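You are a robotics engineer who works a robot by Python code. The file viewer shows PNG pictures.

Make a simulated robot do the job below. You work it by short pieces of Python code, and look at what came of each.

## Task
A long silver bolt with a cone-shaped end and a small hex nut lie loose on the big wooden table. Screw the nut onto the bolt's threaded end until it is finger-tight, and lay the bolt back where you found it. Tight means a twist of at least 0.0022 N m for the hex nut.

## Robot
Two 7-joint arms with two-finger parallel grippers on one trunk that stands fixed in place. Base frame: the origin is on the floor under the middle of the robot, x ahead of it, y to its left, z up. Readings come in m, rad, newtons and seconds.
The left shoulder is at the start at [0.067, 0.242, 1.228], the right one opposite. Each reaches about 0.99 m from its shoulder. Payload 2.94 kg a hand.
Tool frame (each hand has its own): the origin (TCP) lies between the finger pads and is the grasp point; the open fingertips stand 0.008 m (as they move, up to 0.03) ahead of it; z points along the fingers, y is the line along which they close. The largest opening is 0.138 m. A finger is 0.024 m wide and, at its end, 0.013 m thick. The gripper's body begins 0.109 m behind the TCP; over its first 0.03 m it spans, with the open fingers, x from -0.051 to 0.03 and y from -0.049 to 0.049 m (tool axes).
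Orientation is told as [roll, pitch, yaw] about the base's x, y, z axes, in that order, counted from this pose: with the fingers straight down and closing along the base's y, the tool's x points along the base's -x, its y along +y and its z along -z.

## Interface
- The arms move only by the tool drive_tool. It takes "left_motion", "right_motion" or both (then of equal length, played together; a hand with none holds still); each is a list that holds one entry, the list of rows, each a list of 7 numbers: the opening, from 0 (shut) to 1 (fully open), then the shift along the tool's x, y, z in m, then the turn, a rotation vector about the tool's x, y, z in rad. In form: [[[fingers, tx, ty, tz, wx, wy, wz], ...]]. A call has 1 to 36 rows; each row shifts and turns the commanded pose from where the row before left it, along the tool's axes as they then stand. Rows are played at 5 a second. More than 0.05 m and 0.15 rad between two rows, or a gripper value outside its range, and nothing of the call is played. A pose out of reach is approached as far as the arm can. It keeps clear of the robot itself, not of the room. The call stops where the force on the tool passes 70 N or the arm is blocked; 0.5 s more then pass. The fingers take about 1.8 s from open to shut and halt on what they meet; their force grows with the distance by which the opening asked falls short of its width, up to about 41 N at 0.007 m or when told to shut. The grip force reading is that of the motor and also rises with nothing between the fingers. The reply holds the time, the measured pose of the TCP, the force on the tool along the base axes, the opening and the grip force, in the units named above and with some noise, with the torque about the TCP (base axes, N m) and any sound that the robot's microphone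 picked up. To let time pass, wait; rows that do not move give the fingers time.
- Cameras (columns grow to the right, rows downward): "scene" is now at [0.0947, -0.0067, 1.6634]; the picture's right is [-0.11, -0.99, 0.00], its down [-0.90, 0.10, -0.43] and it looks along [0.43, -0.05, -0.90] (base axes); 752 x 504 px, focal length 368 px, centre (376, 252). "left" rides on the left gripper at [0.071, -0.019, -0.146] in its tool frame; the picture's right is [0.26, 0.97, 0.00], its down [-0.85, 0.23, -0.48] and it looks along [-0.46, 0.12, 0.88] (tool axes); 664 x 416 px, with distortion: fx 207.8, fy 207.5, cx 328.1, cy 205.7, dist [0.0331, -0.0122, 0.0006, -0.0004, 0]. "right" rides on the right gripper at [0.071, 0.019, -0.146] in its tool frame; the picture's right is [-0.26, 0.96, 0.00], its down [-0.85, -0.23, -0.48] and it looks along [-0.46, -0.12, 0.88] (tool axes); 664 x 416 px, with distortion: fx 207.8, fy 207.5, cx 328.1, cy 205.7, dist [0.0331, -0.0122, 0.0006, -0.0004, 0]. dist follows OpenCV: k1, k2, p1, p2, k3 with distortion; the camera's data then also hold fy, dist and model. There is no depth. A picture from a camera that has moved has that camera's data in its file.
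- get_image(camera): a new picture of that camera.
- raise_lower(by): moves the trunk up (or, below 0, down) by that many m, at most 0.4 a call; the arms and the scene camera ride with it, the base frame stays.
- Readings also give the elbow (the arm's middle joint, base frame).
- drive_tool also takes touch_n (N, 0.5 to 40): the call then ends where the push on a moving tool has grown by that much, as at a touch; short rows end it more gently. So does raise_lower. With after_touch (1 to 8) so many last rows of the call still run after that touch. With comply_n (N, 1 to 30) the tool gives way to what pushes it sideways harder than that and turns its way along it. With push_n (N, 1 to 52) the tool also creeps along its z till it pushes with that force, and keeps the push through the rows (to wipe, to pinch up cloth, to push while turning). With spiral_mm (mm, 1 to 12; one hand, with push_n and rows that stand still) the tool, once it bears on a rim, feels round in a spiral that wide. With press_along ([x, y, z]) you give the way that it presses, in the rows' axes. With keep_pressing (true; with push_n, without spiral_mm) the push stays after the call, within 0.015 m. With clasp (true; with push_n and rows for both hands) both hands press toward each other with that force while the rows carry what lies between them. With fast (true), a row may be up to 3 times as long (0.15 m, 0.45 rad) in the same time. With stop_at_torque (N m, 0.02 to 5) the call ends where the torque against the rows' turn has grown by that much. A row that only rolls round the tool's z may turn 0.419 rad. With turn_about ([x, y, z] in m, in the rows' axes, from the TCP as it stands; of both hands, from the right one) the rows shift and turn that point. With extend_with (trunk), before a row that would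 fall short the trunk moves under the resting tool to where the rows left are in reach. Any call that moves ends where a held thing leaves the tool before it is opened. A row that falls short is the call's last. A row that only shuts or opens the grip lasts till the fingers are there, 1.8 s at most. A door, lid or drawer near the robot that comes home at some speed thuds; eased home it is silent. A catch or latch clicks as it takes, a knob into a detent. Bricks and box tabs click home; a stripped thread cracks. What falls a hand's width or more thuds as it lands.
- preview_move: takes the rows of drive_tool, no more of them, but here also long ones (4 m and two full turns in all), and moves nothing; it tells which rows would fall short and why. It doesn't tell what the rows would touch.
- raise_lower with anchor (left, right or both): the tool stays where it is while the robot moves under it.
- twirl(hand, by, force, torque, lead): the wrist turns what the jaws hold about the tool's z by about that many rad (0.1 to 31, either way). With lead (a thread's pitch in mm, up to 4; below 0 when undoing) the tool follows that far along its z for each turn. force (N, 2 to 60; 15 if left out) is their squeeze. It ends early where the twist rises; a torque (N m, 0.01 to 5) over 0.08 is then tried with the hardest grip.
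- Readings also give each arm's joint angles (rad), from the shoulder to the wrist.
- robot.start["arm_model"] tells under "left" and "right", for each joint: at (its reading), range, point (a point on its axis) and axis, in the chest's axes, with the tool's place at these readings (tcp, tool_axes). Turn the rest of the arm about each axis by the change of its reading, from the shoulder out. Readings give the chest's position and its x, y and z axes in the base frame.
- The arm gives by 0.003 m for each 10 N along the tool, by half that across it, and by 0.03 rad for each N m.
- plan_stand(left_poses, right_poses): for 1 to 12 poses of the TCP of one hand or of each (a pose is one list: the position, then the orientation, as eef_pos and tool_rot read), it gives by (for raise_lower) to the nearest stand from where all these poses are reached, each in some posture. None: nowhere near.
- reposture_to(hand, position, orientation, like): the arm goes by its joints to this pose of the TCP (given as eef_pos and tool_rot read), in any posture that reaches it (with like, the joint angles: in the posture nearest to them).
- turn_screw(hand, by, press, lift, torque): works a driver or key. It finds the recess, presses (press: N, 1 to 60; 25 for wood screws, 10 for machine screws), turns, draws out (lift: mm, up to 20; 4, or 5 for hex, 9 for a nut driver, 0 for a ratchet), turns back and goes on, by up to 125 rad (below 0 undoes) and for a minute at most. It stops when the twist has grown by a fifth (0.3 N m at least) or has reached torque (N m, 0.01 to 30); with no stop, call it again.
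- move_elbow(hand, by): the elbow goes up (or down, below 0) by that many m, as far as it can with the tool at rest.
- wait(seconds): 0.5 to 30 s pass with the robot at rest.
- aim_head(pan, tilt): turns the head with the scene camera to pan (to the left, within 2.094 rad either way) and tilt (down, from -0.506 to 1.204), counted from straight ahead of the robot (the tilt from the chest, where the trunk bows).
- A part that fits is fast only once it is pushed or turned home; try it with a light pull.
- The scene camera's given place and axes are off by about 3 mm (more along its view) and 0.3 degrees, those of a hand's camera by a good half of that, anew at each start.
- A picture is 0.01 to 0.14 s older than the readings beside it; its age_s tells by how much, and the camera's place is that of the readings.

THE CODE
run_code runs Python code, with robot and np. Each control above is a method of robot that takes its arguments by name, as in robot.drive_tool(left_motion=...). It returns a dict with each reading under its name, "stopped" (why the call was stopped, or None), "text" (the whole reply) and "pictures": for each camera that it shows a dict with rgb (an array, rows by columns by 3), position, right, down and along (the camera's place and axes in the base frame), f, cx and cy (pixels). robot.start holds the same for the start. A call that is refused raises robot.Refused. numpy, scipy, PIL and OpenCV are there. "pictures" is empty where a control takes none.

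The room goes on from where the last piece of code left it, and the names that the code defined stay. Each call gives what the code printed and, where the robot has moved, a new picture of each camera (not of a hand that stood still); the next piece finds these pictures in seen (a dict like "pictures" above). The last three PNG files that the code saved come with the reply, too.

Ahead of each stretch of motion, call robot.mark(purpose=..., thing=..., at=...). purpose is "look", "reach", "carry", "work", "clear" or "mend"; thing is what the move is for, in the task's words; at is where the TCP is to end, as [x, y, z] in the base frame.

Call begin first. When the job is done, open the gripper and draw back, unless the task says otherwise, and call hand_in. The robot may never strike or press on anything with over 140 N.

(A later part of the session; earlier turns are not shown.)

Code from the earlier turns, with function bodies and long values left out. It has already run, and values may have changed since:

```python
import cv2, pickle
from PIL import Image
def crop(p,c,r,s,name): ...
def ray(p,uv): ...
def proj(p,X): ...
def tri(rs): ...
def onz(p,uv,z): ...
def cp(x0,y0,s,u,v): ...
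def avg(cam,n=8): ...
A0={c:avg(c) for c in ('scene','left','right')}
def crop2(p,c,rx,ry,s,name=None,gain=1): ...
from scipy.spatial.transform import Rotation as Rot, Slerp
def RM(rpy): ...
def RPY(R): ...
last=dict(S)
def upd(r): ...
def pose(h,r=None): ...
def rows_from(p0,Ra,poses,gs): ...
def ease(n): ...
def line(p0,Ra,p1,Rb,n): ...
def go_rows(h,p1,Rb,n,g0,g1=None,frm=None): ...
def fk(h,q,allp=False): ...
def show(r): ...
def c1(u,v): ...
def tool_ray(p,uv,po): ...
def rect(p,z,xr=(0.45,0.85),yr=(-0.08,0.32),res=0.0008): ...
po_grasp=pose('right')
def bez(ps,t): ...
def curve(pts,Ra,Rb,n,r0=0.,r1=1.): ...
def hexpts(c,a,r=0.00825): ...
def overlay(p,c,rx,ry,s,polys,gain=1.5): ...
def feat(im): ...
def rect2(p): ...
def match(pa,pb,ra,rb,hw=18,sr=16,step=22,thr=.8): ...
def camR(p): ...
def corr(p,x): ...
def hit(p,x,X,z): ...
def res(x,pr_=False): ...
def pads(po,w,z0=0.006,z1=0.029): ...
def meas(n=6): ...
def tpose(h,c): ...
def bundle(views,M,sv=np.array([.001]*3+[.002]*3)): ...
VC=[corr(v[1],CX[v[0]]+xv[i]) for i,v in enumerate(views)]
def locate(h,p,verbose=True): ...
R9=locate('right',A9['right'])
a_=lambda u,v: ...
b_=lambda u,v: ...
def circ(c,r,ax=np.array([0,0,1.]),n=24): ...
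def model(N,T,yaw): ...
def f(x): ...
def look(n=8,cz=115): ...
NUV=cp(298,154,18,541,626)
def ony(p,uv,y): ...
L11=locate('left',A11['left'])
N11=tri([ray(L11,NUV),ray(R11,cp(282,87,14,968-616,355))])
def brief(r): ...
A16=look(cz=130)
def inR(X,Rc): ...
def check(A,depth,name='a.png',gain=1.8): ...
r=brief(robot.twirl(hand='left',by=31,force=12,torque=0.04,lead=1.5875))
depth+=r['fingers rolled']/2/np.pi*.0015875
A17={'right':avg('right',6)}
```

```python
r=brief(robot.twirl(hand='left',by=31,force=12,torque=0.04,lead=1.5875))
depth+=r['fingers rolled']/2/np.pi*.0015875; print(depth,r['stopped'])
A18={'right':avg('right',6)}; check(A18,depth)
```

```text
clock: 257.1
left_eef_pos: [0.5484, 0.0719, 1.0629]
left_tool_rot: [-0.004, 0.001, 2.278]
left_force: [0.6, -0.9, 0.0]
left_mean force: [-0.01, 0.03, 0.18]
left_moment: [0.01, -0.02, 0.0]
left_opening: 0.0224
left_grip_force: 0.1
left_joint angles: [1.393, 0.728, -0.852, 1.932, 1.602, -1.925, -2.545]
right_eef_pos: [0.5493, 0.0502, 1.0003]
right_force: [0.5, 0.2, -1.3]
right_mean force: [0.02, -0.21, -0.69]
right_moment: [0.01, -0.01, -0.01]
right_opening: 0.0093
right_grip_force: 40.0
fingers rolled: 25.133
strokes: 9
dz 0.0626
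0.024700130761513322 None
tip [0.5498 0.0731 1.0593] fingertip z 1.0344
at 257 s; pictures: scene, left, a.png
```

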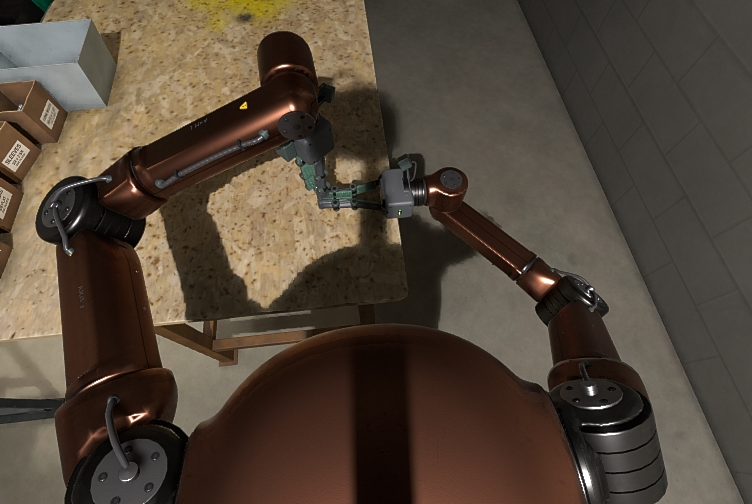

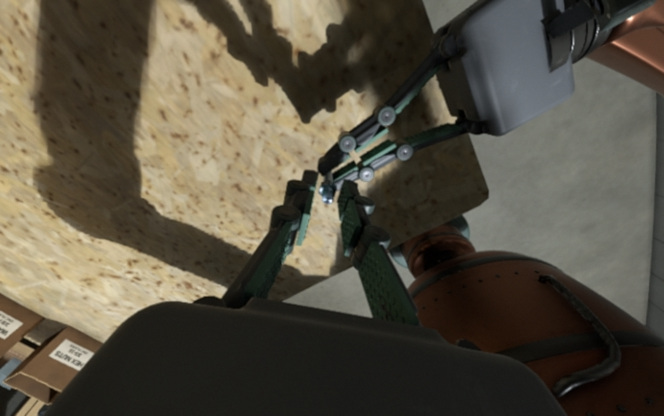

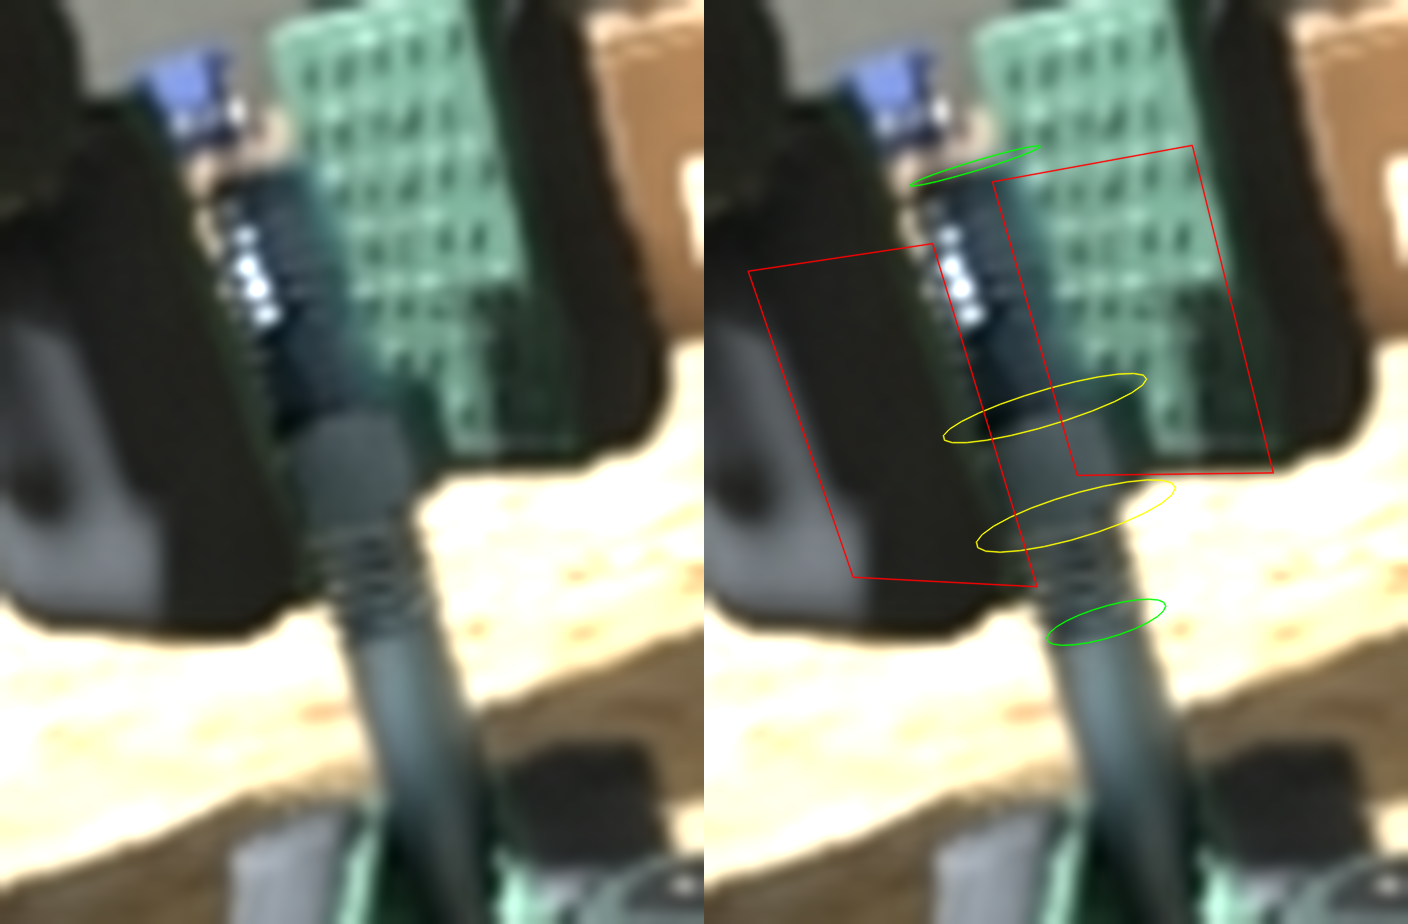

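```python
r=brief(robot.twirl(hand='left',by=31,force=12,torque=0.04,lead=1.5875))
depth+=r['fingers rolled']/2/np.pi*.0015875; print(depth,r['stopped'])
A19={'right':avg('right',6)}; check(A19,depth)
```

```text
clock: 315.1
left_eef_pos: [0.5499, 0.0704, 1.0558]
left_tool_rot: [-0.013, 0.0, 2.274]
left_force: [0.0, -0.5, -0.1]
left_mean force: [0.23, 0.29, 0.21]
left_moment: [0.0, 0.0, 0.0]
left_opening: 0.0224
left_grip_force: 0.2
left_joint angles: [1.382, 0.721, -0.862, 1.937, 1.578, -1.923, -2.55]
right_eef_pos: [0.5495, 0.0502, 1.0002]
right_force: [1.1, -0.6, -0.6]
right_mean force: [0.12, -0.1, -0.88]
right_moment: [0.02, 0.02, 0.0]
right_opening: 0.0093
right_grip_force: 40.9
fingers rolled: 25.133
strokes: 9
dz 0.0556
0.031050196142269983 None
tip [0.55   0.073  1.0593] fingertip z 1.0273
at 315 s; pictures: scene, left, a.png
```

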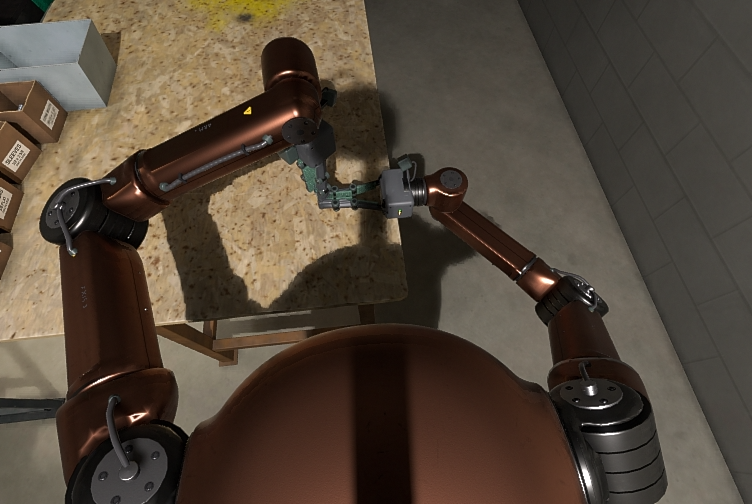

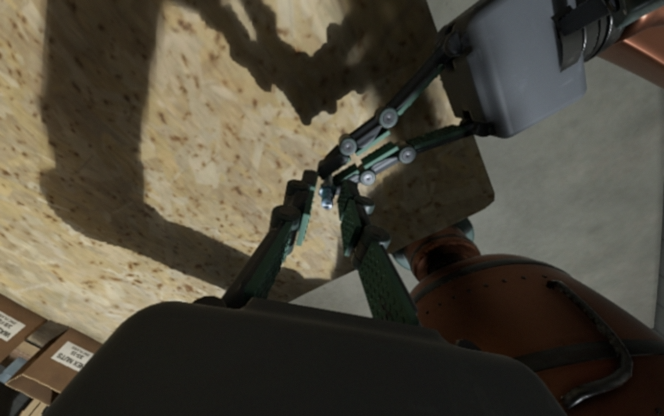

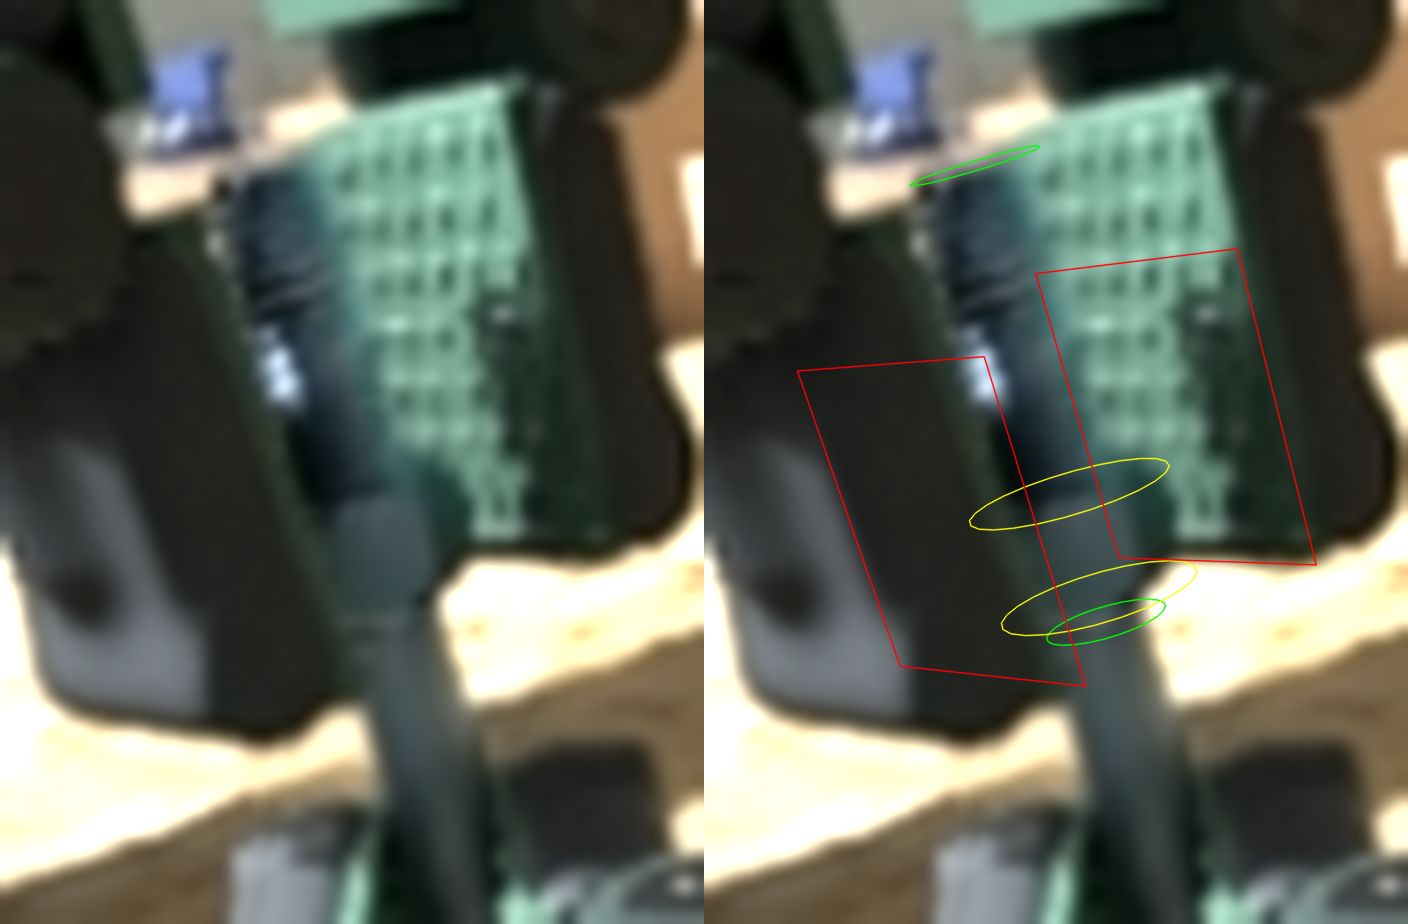

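```python
A19['left']=avg('left',6); L19=locate('left',A19['left'])
nc=camR(L11).T@(N11[0]-L11['position'])
print('grip centre',L19['position']+camR(L19)@nc,'was on axis at',N11[0])
o,x0,y0=crop2(A19['left'],(328,190),26,26,16,None,1.6)
cv2.drawMarker(o,(int((NUV[0]-x0+.5)*16),int((NUV[1]-y0+.5)*16)),(255,0,0)); Image.fromarray(o).save('a.png')
```

```text
left 690 [-0.0518 -0.6059 -0.1438  0.6467  2.595  -0.7499] 0.14572911565256289
grip centre [0.5492 0.072  1.0289] was on axis at [0.5493 0.0734 1.0635]
at 315 s; pictures: a.png
```

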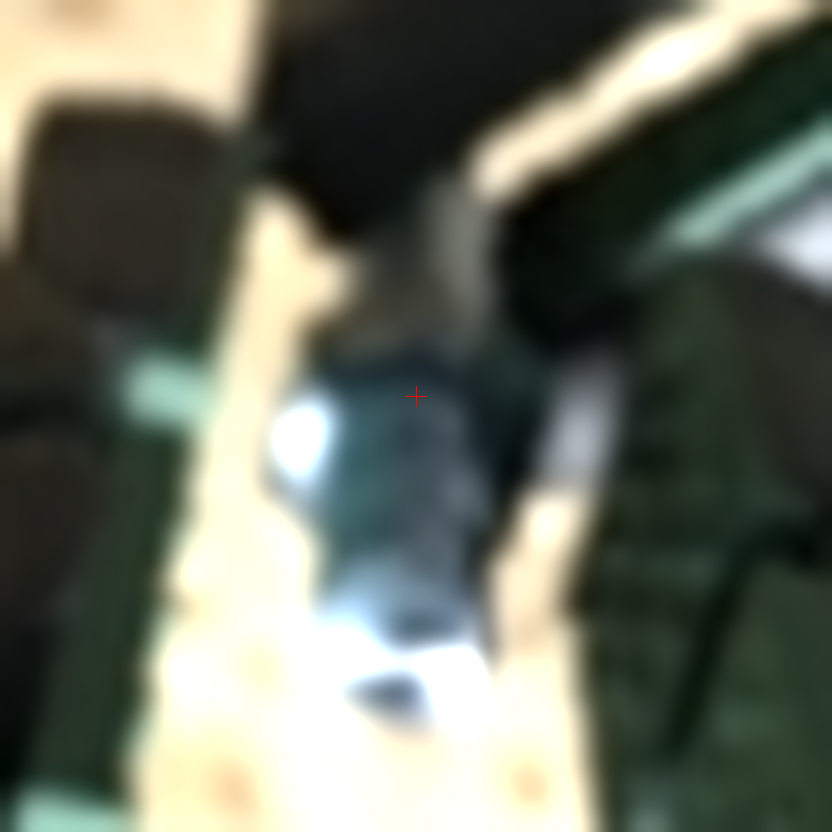

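```python
r=brief(robot.twirl(hand='left',by=14,force=12,torque=0.04,lead=1.5875))
depth+=r['fingers rolled']/2/np.pi*.0015875; print(depth,r['stopped'])
A20={'right':avg('right',6),'left':avg('left',6)}; check(A20,depth)
```

```text
clock: 343.9
left_eef_pos: [0.5491, 0.0716, 1.0542]
left_tool_rot: [0.004, 0.014, -2.639]
left_force: [1.0, 0.0, 0.8]
left_mean force: [-0.18, -0.22, -0.09]
left_moment: [0.01, 0.0, 0.02]
left_opening: 0.0224
left_grip_force: 0.0
left_joint angles: [1.419, 0.756, -0.918, 1.944, 1.604, -1.861, -1.18]
right_eef_pos: [0.5495, 0.0501, 1.0]
right_force: [-0.3, -0.4, -0.1]
right_mean force: [-0.22, 0.31, -0.34]
right_moment: [-0.01, 0.05, -0.01]
right_opening: 0.0093
right_grip_force: 41.0
fingers rolled: 8.954
strokes: 5
stopped: the twist at the wrist rose to the torque asked for
dz 0.0542
0.03331250010197615 the twist at the wrist rose to the torque asked for
tip [0.55   0.0731 1.0591] fingertip z 1.0257
at 344 s; pictures: scene, left, a.png
```

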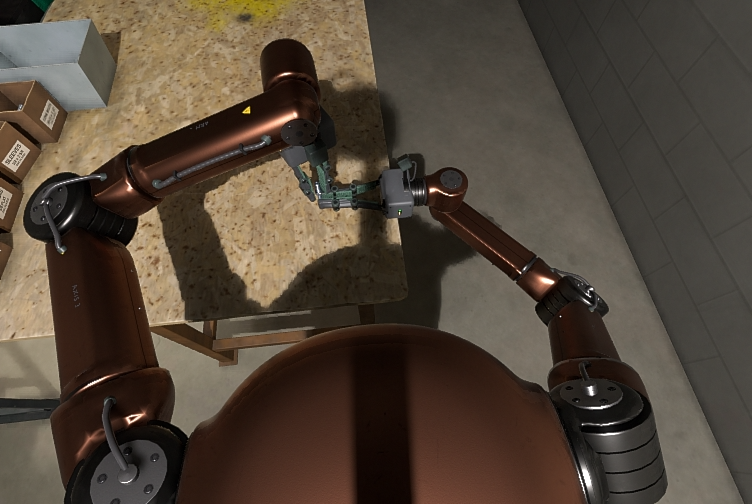

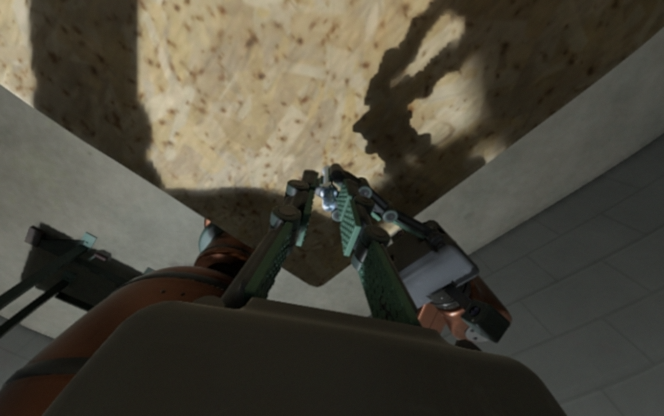

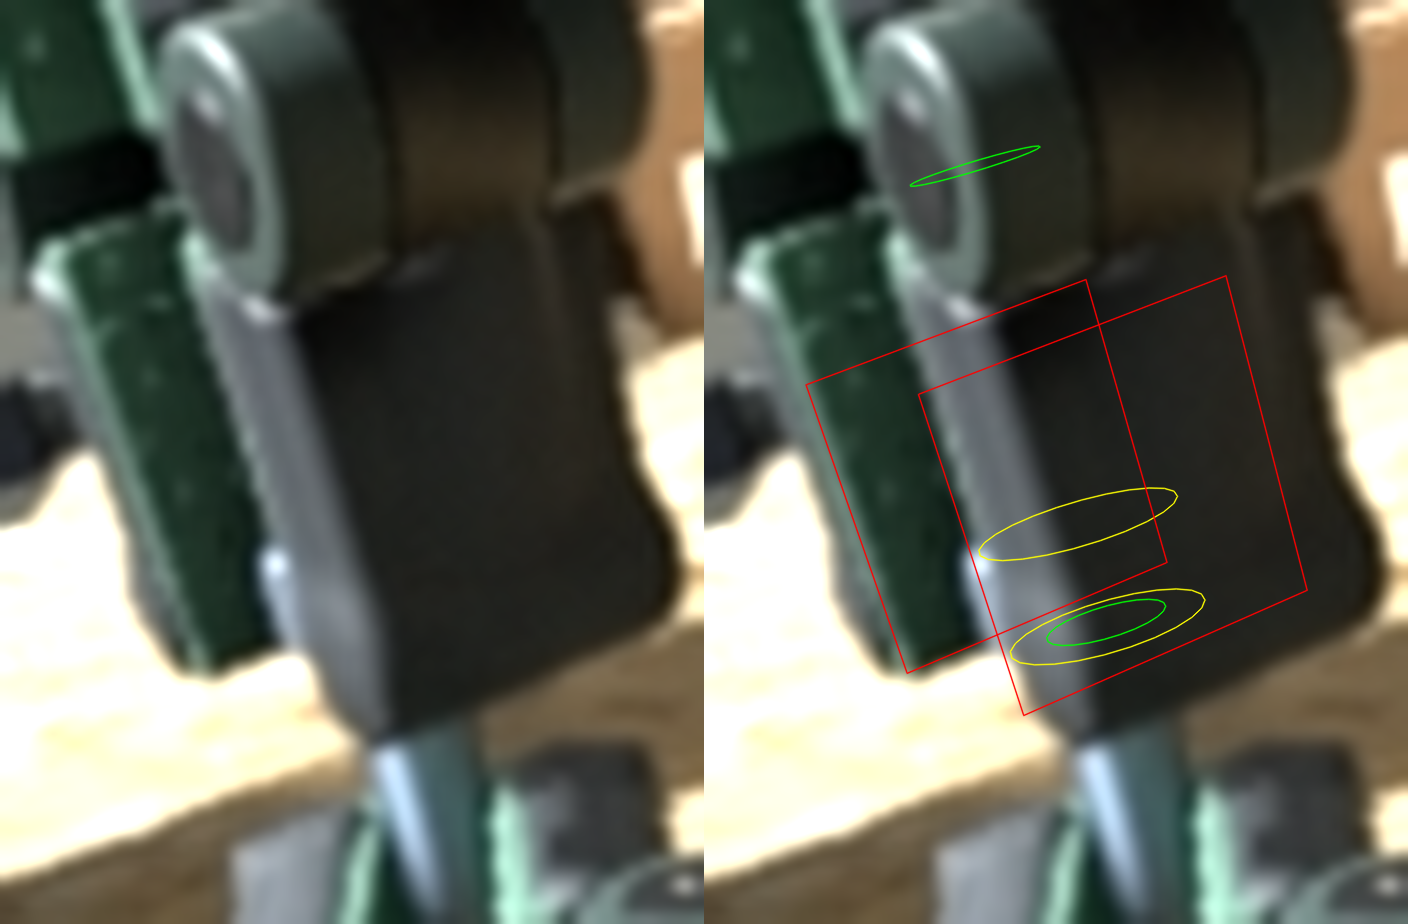

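```python
p,R=pose('left'); pe_=np.array([0.58,0.30,1.15])
ps=[(p+[0,0,z],R) for z in (.003,.011,.024,.041)]
q0=p+[0,0,.041]
Re=RM([0,0,-2.0]); w=Rot.from_matrix(R.T@Re).as_rotvec(); n=13
for t in np.arange(1,n+1)/n:
    s=np.sin(t*np.pi/2); a=.5-.5*np.cos(np.pi*t)
    ps.append((bez([q0,q0+[0,0,.05],[0.56,0.17,1.15],pe_],s),R@Rot.from_rotvec(w*a).as_matrix()))
gs=[.19,.23,.27,.32]+list(np.linspace(.38,.7,n))
rows=rows_from(p,R,ps,gs); print(np.abs(np.array(rows)).max(0))
pv=robot.preview_move(left_motion=[rows])['text'];print(pv)
if 'every row' in pv:
    robot.mark(purpose='clear',thing='hex nut',at=[float(x) for x in pe_])
    r=brief(robot.drive_tool(left_motion=[rows]))
    A21={'right':avg('right',8)}; check(A21,depth,gain=1.3)
```

```text
[0.7    0.0217 0.0188 0.017  0.001  0.0015 0.077 ]
every row is in reach
clock: 347.7
left_eef_pos: [0.5792, 0.3001, 1.1491]
left_tool_rot: [0.002, -0.001, -2.001]
left_force: [0.3, -0.1, 0.1]
left_moment: [-0.01, 0.02, -0.01]
left_opening: 0.0965
left_grip_force: 0.1
left_joint angles: [1.607, 1.279, -1.082, 1.82, 1.871, -1.787, -1.054]
right_eef_pos: [0.5494, 0.0504, 1.0001]
right_force: [-0.6, 0.7, -0.2]
right_moment: [-0.04, 0.02, 0.0]
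right_opening: 0.0093
right_grip_force: 41.0
left joints allow a turn about the tool's z of: [1.92, -4.189]
dz 0.149
tip [0.5499 0.0733 1.0592] fingertip z 1.1206
at 348 s; pictures: scene, left, a.png
```

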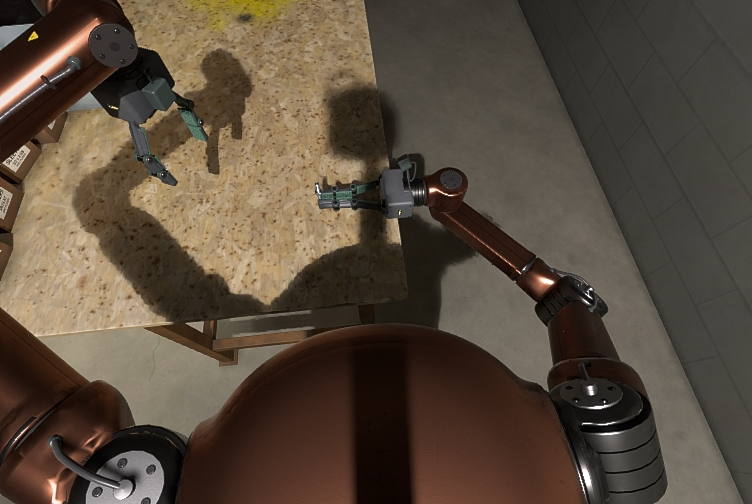

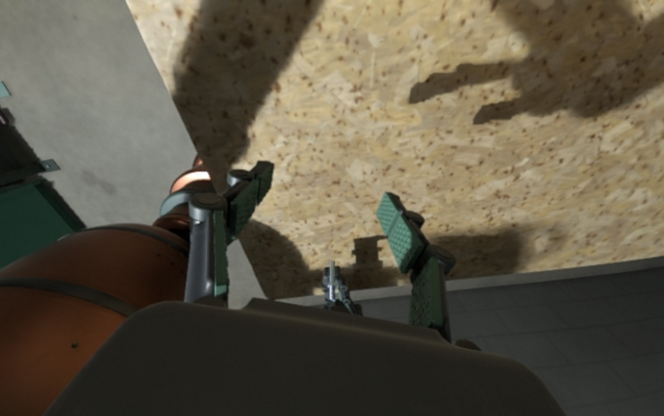

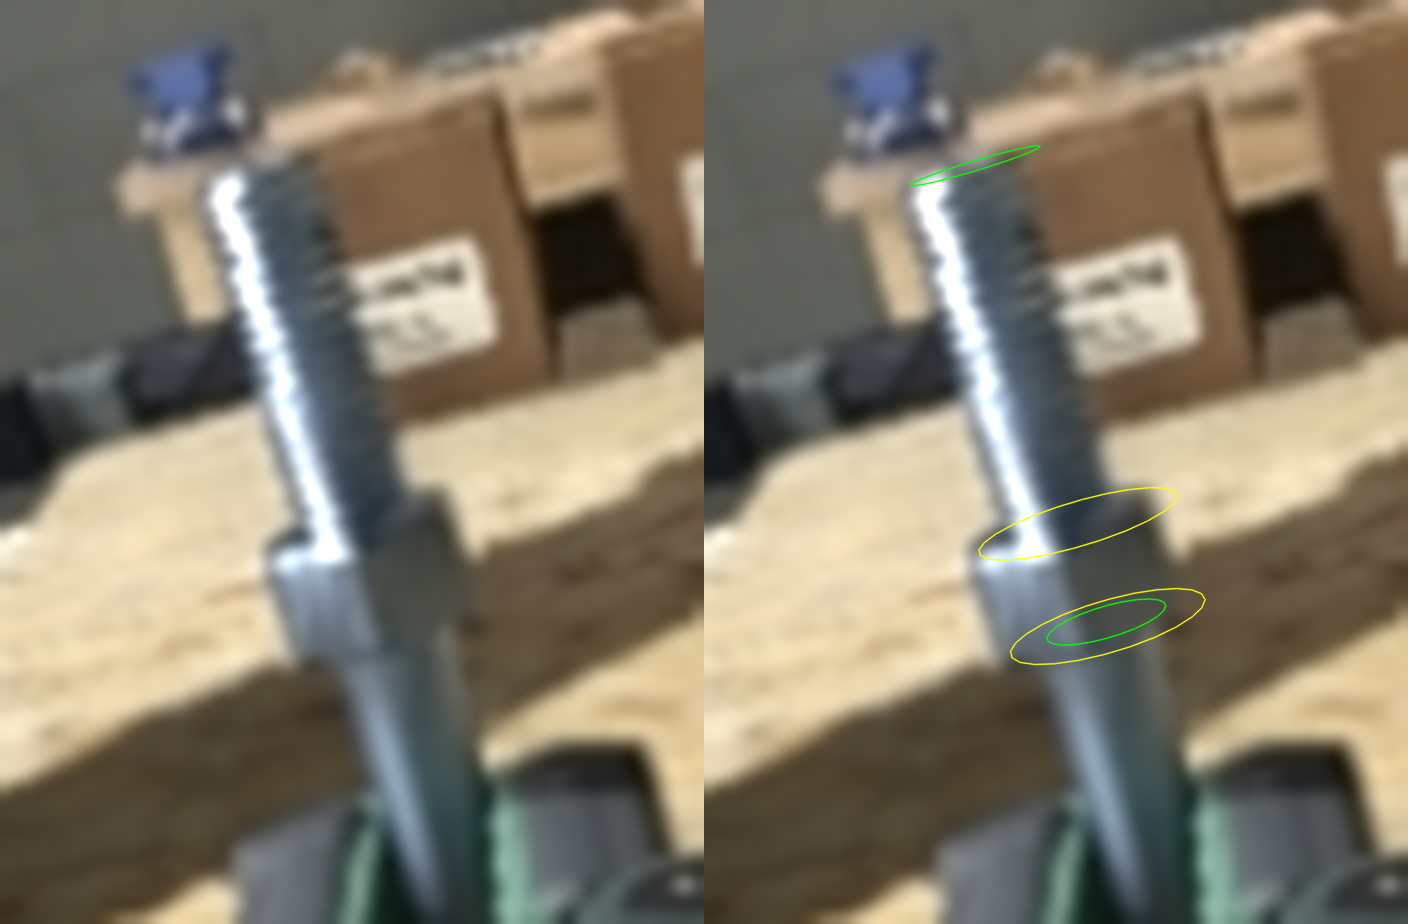

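```python
Rp=po_grasp[1]@Rot.from_rotvec([0,.045,0]).as_matrix(); print(Rp[:,0])
pp=po_grasp[0]+po_grasp[1]@[0,0,.0245]-Rp@[0,0,.0245]+[0,0,.0015]; print(pp)
p,R=pose('right')
ps=curve([p,pp+[0,0,.07],pp+[0,0,.007]],R,Rp,24,0,.82)
rows=rows_from(p,R,ps,[0]*24)
pv=robot.preview_move(right_motion=[rows])['text'];print(pv)
if 'every row' in pv:
    robot.mark(purpose='carry',thing='long silver bolt',at=[float(x) for x in pp])
    r=upd(robot.drive_tool(right_motion=[rows])); print(r['stopped'],r['right_eef_pos'],r['right_tool_rot'],r['right_force'])
    if not r['stopped']:
        p,R=pose('right'); dxy=(pp-p)*[1,1,0]
        zs=np.cumsum([.0015,.0015,.001]+[.0007]*11)
        ps=[(p+dxy*min(1,(i+1)/3)-[0,0,z],R) for i,z in enumerate(zs)]
        r=show(robot.drive_tool(right_motion=[rows_from(p,R,ps,[0]*len(ps))],touch_n=2.5))
```

```text
[-0.0817  0.9956  0.046 ]
[0.5998 0.073  0.9415]
every row is in reach
None [0.5993, 0.0716, 0.9494] [0.002, 0.046, -1.489] [-0.2, -0.5, -0.2]
clock: 355.6
left_eef_pos: [0.5794, 0.3, 1.149]
left_tool_rot: [0.002, -0.002, -2.001]
left_force: [0.0, 0.5, 0.2]
left_moment: [-0.03, -0.01, 0.02]
left_opening: 0.0965
left_grip_force: 0.1
left_joint angles: [1.607, 1.278, -1.082, 1.82, 1.871, -1.787, -1.054]
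left_elbow: [0.3032, 0.5155, 1.3223]
right_eef_pos: [0.6001, 0.0734, 0.9407]
right_tool_rot: [0.002, 0.046, -1.489]
right_force: [0.0, 0.7, -0.6]
right_moment: [-0.01, 0.0, 0.03]
right_opening: 0.0093
right_grip_force: 40.7
right_joint angles: [1.644, 0.419, -1.445, 1.1, -1.431, 1.4, -0.658]
right_elbow: [0.4429, -0.2428, 1.2372]
right joints allow a turn about the tool's z of: [3.665, -2.269]
trunk travel left (down, up): [-0.381, 0.353]
chest position: [0.0248, -0.0002, 1.2102]
chest axes: [[0.9978, 0.0, -0.067], [0.0, 1.0, -0.0003], [0.067, 0.0003, 0.9978]]
head pan, tilt: [-0.108, 1.122]
stopped in row 12 (right hand): the force on the tool changed by as much as was asked; the commanded pose now lies on the row's line, as far along as the tool got
at 356 s; pictures: scene, right
```

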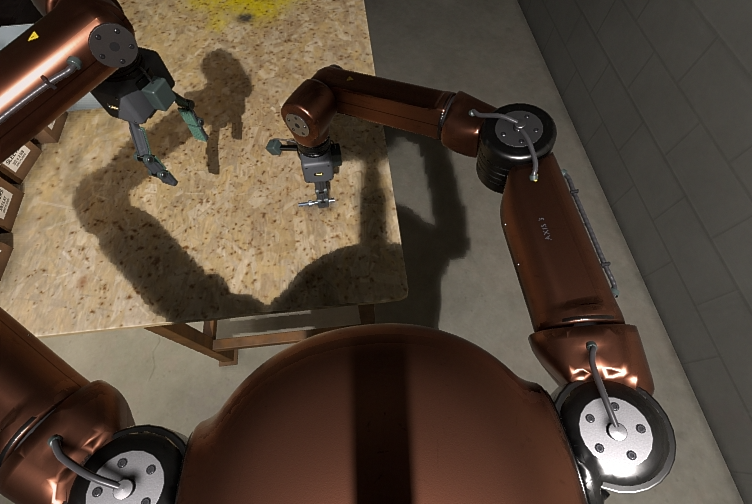

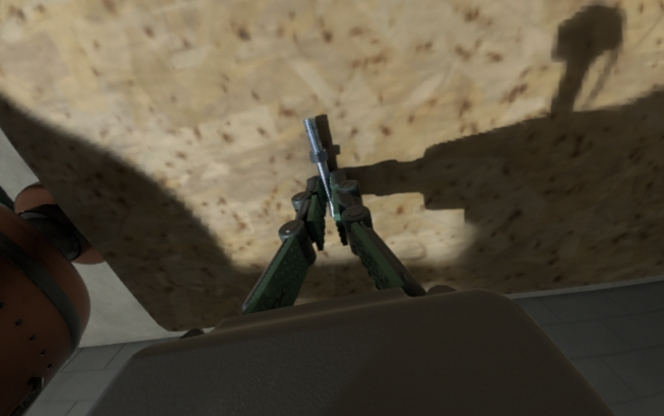

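```python
p,R=pose('right'); pe_=np.array([0.58,-0.12,1.10])
ps=[(p,R)]*5+[(p+[0,0,z],R) for z in (.003,.010,.022)]
q0=p+[0,0,.022]; n=13
for t in np.arange(1,n+1)/n:
    ps.append((bez([q0,q0+[0,0,.05],[0.59,0.0,1.08],pe_],np.sin(t*np.pi/2)),R))
gs=[.095,.125,.16,.2,.22,.24,.26,.3]+list(np.linspace(.35,.7,n))
rows=rows_from(p,R,ps,gs)
pv=robot.preview_move(right_motion=[rows])['text'];print(pv)
if 'every row' in pv:
    robot.mark(purpose='clear',thing='long silver bolt',at=[float(x) for x in pe_])
    r=brief(robot.drive_tool(right_motion=[rows]))
    AF={c:avg(c,8) for c in ('scene','right')}
    RF=locate('right',AF['right'])
    ims=[rect(q,.917,(.565,.635),(.02,.16),.00015)[0] for q in (VC[2],RF)]
    Image.fromarray(np.clip(np.vstack(ims)*1.2,0,255).astype(np.uint8)).save('a.png')
    Image.fromarray(np.vstack([crop2(A['scene'],(317,203),32,14,14)[0] for A in (A0,AF)])).save('b.png')
```

```text
every row is in reach
clock: 361.0
left_eef_pos: [0.5793, 0.2998, 1.1491]
left_tool_rot: [0.002, -0.001, -2.001]
left_force: [0.0, -0.2, 0.4]
left_moment: [0.0, -0.01, 0.02]
left_opening: 0.0965
left_grip_force: 0.1
left_joint angles: [1.607, 1.278, -1.082, 1.82, 1.871, -1.787, -1.054]
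right_eef_pos: [0.5803, -0.1195, 1.0991]
right_force: [0.3, 0.6, -0.1]
right_moment: [-0.01, -0.03, 0.01]
right_opening: 0.0961
right_grip_force: 0.0
right joints allow a turn about the tool's z of: [3.84, -2.269]
dz 0.05
right 194 [ 1.4686 -0.9591 -0.2278  0.4645  1.1836  0.0634] 0.25402959981315926
at 361 s; pictures: scene, right, a.png, b.png
```

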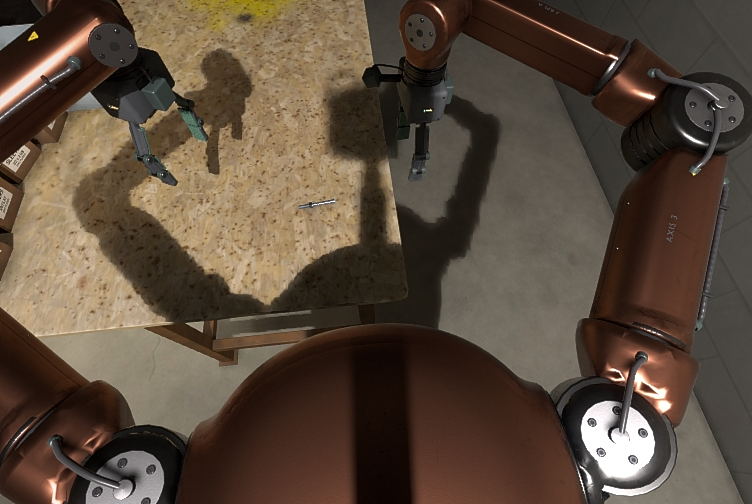

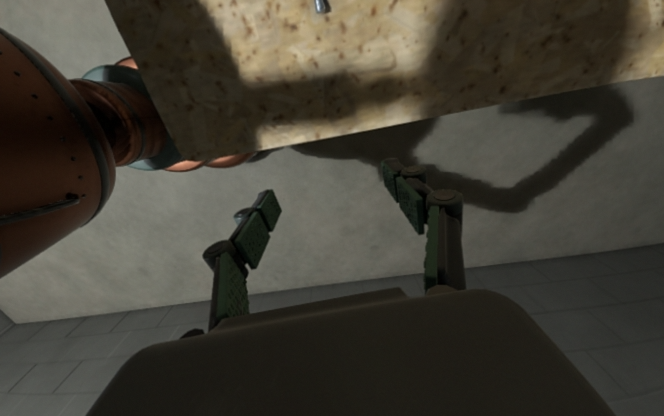

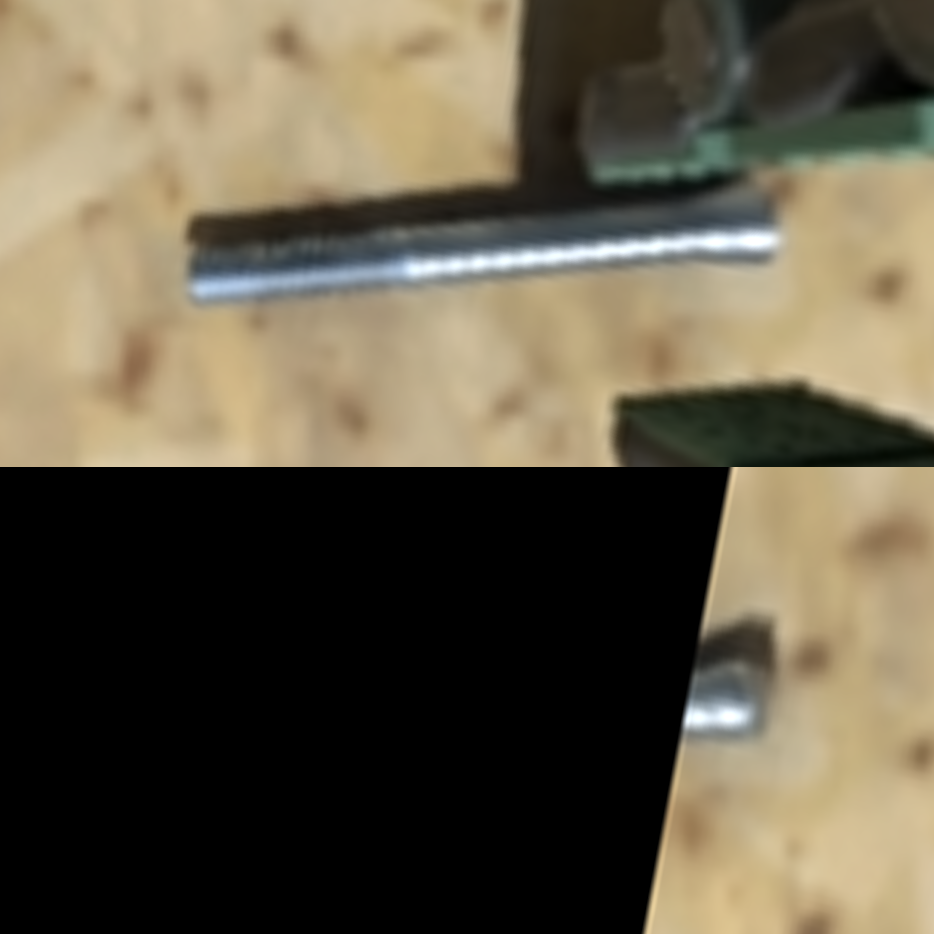

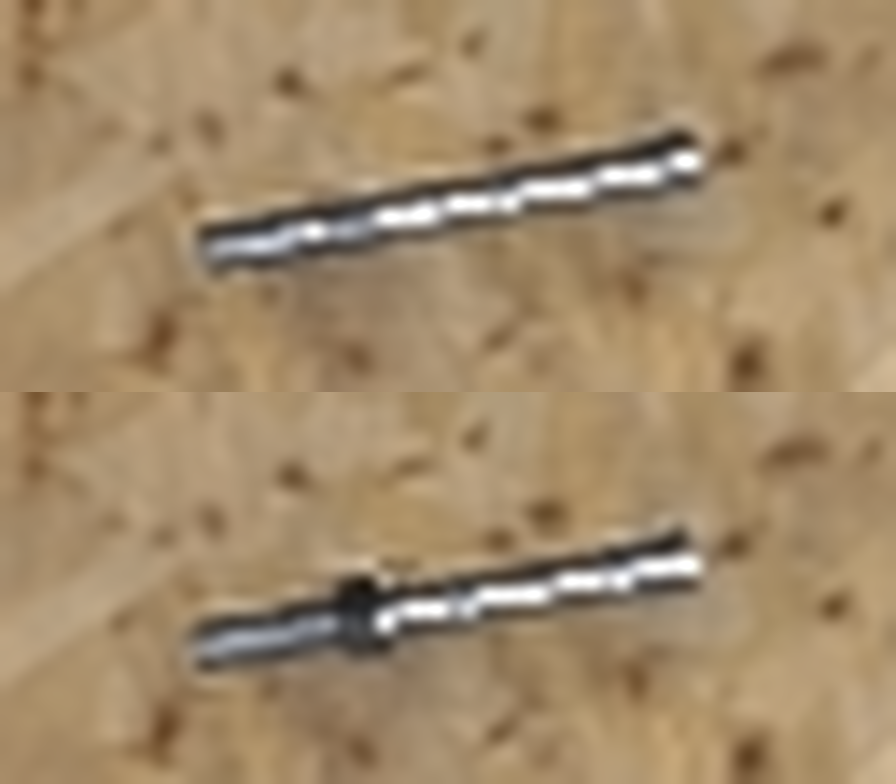

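Request:
hand_in()

```text
Handed in.
```

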